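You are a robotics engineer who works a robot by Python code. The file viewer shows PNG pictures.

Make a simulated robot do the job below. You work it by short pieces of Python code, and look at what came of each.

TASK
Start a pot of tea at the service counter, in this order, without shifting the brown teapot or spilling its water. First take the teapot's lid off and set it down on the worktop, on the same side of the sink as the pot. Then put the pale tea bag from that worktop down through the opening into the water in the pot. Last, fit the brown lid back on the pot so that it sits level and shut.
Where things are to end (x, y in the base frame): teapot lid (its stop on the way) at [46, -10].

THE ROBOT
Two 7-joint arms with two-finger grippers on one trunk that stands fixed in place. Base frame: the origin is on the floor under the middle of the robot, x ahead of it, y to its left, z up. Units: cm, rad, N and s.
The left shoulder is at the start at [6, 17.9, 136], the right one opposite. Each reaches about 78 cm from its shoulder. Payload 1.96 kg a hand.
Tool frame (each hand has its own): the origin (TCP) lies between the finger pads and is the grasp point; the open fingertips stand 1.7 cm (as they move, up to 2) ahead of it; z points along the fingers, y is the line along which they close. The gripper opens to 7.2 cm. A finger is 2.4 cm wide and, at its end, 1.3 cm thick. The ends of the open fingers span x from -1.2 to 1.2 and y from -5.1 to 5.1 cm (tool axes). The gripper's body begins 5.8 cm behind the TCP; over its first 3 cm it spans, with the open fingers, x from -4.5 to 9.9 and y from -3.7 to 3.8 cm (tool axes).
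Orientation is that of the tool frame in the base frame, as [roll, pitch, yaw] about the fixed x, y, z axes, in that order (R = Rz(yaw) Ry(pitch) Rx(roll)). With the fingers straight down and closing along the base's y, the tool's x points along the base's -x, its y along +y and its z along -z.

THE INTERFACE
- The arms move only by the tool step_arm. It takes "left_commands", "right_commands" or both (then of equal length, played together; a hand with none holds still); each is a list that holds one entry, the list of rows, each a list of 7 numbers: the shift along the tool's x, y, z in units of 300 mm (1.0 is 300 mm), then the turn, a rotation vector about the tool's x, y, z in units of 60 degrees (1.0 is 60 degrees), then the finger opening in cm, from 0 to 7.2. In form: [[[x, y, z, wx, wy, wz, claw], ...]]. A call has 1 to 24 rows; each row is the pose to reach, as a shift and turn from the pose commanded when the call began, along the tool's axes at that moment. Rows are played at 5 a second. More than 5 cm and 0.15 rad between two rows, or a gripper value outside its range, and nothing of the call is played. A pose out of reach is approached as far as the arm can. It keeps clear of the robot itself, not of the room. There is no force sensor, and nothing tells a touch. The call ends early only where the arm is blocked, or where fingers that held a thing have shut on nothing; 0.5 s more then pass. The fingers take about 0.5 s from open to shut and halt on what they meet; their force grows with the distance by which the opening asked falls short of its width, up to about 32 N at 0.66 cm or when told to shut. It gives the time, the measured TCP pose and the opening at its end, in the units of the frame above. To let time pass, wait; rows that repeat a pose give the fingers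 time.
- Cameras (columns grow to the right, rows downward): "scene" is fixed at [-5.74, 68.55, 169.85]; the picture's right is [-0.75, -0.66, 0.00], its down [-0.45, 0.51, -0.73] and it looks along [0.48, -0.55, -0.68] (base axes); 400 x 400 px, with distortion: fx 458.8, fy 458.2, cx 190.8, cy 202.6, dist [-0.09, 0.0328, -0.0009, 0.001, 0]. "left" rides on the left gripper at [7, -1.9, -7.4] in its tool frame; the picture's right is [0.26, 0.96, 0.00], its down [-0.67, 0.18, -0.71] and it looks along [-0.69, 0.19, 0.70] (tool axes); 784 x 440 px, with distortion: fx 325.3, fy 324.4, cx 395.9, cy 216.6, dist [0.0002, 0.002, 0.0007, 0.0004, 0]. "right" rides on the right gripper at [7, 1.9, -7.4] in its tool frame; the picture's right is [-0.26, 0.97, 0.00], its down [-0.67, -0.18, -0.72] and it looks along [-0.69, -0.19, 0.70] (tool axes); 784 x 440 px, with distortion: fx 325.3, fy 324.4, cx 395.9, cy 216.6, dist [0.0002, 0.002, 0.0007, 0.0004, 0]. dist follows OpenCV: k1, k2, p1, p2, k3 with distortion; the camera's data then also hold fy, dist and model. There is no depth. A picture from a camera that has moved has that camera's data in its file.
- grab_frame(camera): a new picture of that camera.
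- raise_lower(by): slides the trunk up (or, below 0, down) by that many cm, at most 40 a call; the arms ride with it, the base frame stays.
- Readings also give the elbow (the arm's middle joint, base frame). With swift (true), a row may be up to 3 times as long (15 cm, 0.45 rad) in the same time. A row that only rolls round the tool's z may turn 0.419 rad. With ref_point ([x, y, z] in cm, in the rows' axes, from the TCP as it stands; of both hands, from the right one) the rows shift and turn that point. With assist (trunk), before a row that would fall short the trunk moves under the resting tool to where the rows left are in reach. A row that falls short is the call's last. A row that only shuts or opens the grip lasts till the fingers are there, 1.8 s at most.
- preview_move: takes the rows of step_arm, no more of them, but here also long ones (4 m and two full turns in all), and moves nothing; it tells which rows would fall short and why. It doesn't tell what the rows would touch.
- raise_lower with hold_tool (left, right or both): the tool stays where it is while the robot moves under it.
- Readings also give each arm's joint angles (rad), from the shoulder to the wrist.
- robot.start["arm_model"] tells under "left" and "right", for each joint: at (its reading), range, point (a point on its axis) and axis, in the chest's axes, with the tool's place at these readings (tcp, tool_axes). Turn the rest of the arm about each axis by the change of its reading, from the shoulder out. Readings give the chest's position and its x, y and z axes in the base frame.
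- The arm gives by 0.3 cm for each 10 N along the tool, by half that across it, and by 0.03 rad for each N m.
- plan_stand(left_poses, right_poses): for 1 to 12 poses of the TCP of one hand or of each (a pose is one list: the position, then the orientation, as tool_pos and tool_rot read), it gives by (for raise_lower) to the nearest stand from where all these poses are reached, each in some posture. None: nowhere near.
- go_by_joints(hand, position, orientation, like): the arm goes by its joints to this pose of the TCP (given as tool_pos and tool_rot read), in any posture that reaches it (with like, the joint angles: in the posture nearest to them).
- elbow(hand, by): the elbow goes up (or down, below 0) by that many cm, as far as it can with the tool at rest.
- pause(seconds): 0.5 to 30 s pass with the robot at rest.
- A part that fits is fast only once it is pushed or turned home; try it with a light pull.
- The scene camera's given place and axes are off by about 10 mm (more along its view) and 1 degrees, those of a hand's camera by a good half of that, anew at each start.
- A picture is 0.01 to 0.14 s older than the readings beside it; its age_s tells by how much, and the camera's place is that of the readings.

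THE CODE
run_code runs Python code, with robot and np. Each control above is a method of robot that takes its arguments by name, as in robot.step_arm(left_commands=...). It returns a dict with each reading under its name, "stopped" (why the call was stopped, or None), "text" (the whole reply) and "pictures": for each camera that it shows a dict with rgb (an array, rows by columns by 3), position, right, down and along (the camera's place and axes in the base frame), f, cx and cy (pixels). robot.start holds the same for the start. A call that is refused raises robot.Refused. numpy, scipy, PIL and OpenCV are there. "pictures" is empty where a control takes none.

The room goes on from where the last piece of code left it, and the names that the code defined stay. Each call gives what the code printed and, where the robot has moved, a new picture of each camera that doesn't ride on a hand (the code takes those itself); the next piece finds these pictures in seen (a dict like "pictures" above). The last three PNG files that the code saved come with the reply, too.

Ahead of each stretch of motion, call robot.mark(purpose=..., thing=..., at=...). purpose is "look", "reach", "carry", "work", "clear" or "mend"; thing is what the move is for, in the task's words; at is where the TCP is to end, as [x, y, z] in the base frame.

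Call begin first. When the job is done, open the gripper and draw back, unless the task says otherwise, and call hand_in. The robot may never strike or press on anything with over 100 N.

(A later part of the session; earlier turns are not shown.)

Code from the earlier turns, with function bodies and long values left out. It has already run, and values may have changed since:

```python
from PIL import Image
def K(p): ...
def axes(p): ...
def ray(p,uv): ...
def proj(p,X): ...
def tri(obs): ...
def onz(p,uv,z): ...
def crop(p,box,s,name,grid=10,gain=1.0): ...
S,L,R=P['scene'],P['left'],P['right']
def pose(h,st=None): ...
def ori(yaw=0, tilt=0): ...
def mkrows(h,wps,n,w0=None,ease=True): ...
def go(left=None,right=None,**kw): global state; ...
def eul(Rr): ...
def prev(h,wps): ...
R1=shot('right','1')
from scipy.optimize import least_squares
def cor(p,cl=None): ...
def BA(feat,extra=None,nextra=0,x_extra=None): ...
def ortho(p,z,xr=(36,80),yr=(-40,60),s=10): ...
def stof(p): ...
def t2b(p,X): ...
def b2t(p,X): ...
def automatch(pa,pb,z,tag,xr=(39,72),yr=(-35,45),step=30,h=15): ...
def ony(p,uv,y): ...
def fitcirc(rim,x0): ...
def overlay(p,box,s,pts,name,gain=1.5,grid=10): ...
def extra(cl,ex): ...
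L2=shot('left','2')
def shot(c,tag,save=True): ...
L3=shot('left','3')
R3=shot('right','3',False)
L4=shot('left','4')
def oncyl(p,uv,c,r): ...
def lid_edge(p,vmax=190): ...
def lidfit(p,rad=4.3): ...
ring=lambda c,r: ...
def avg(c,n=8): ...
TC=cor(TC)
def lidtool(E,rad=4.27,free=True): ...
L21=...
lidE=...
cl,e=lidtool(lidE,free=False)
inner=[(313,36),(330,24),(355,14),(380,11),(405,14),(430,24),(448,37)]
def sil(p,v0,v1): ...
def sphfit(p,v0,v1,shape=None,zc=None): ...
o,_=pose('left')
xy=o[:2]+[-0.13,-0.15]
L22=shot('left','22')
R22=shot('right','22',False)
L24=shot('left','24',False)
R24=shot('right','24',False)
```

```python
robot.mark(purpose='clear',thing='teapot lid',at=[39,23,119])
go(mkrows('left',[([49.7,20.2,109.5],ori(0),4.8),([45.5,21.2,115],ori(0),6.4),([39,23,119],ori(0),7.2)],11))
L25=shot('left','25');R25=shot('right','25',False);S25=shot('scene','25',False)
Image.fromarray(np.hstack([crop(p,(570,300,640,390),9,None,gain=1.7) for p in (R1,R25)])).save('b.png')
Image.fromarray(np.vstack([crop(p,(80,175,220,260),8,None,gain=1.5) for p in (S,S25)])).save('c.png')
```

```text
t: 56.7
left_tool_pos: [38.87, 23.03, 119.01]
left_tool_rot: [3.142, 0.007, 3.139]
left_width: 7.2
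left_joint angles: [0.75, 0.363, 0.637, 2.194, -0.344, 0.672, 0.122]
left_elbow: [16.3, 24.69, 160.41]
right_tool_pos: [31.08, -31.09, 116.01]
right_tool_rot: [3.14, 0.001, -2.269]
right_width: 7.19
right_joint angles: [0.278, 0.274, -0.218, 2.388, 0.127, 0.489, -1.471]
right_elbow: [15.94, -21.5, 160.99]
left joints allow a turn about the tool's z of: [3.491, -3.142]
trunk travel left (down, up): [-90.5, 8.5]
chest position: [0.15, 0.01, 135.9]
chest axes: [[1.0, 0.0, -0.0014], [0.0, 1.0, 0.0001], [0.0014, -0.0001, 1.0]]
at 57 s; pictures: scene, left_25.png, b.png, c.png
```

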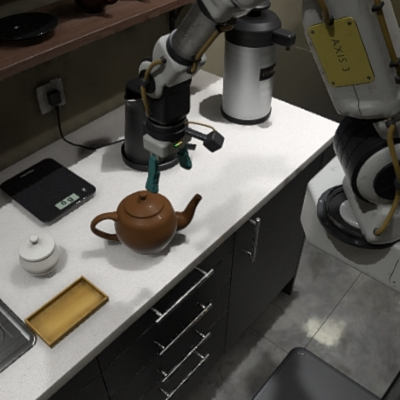

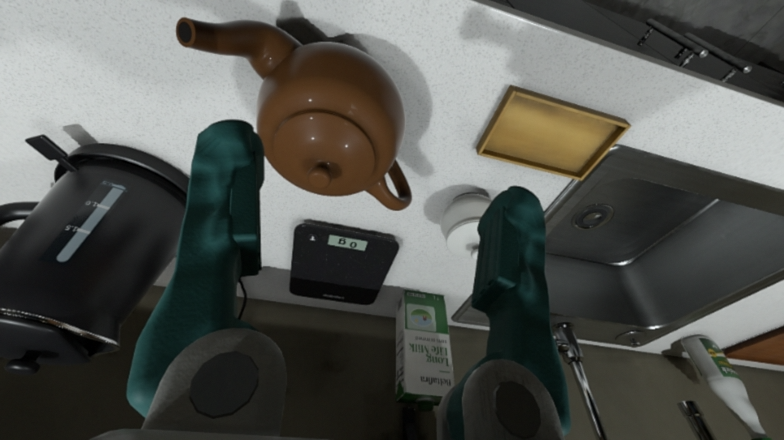

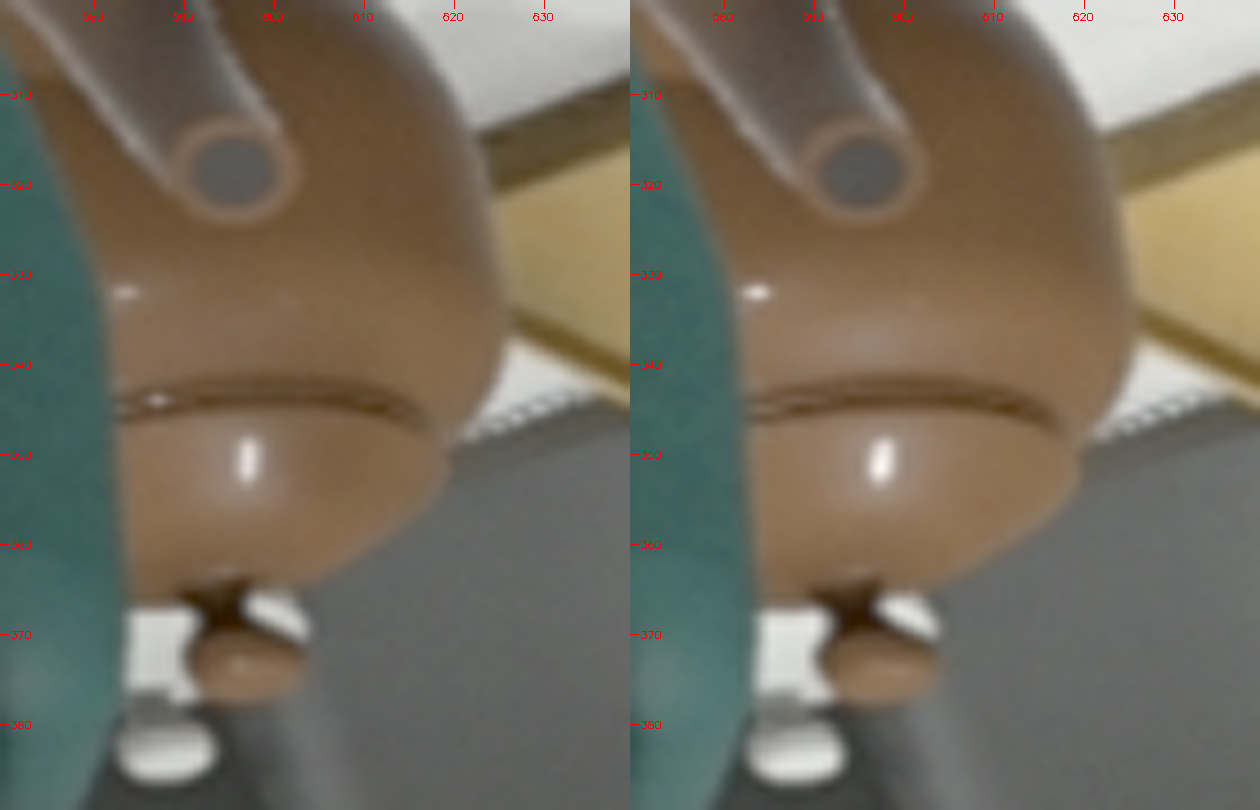

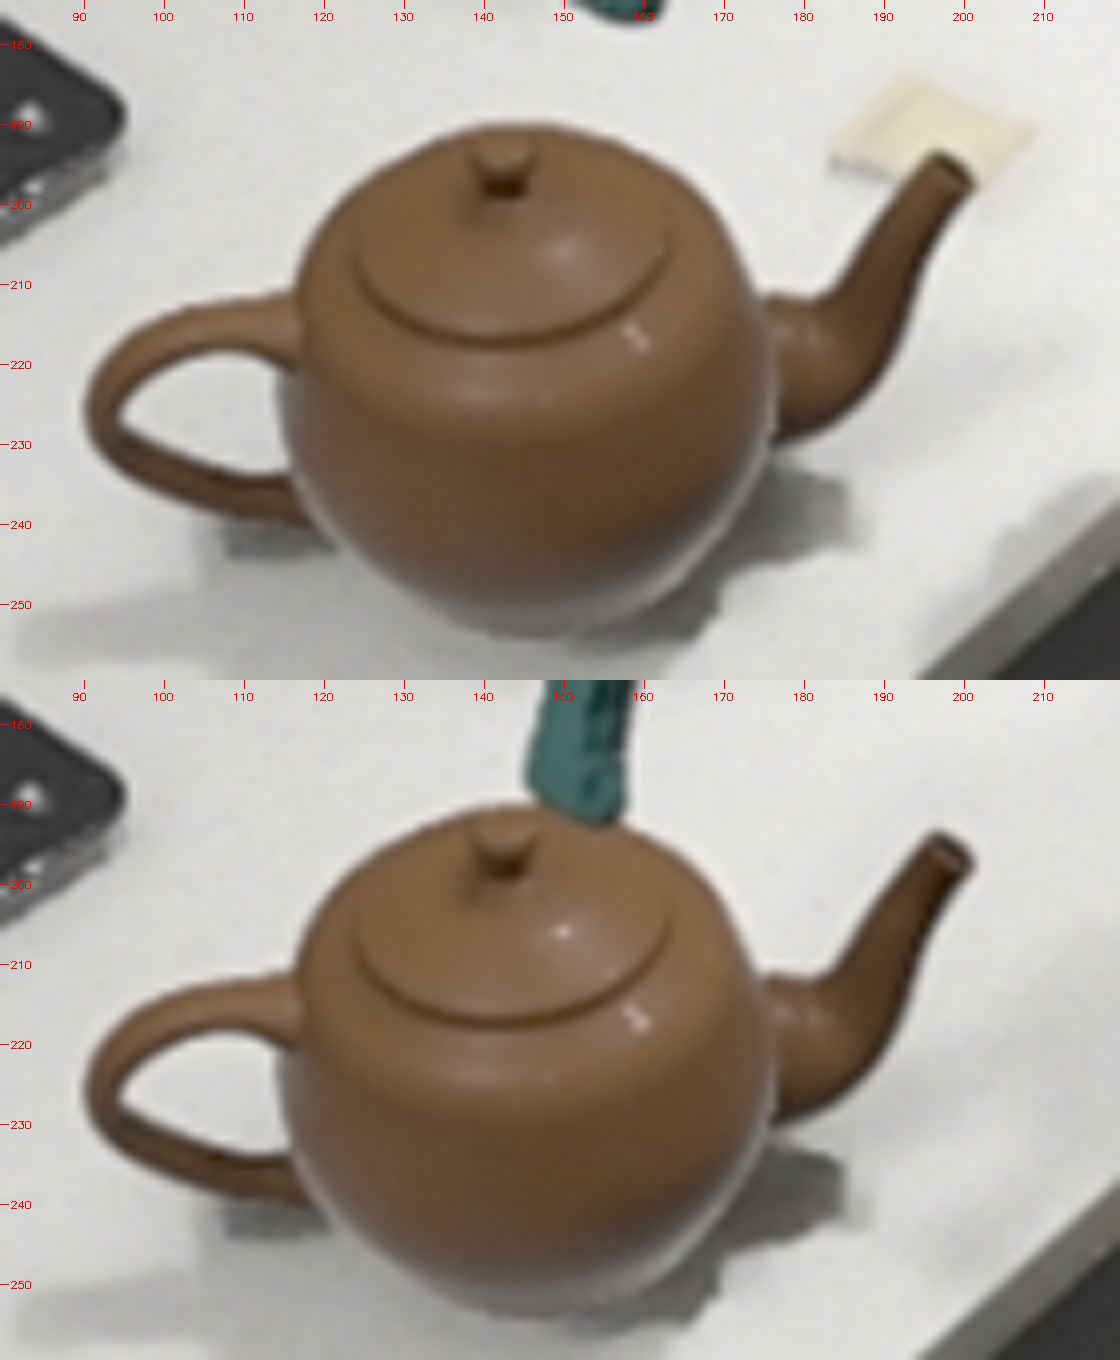

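Request:
hand_in()

```text
Handed in.
```

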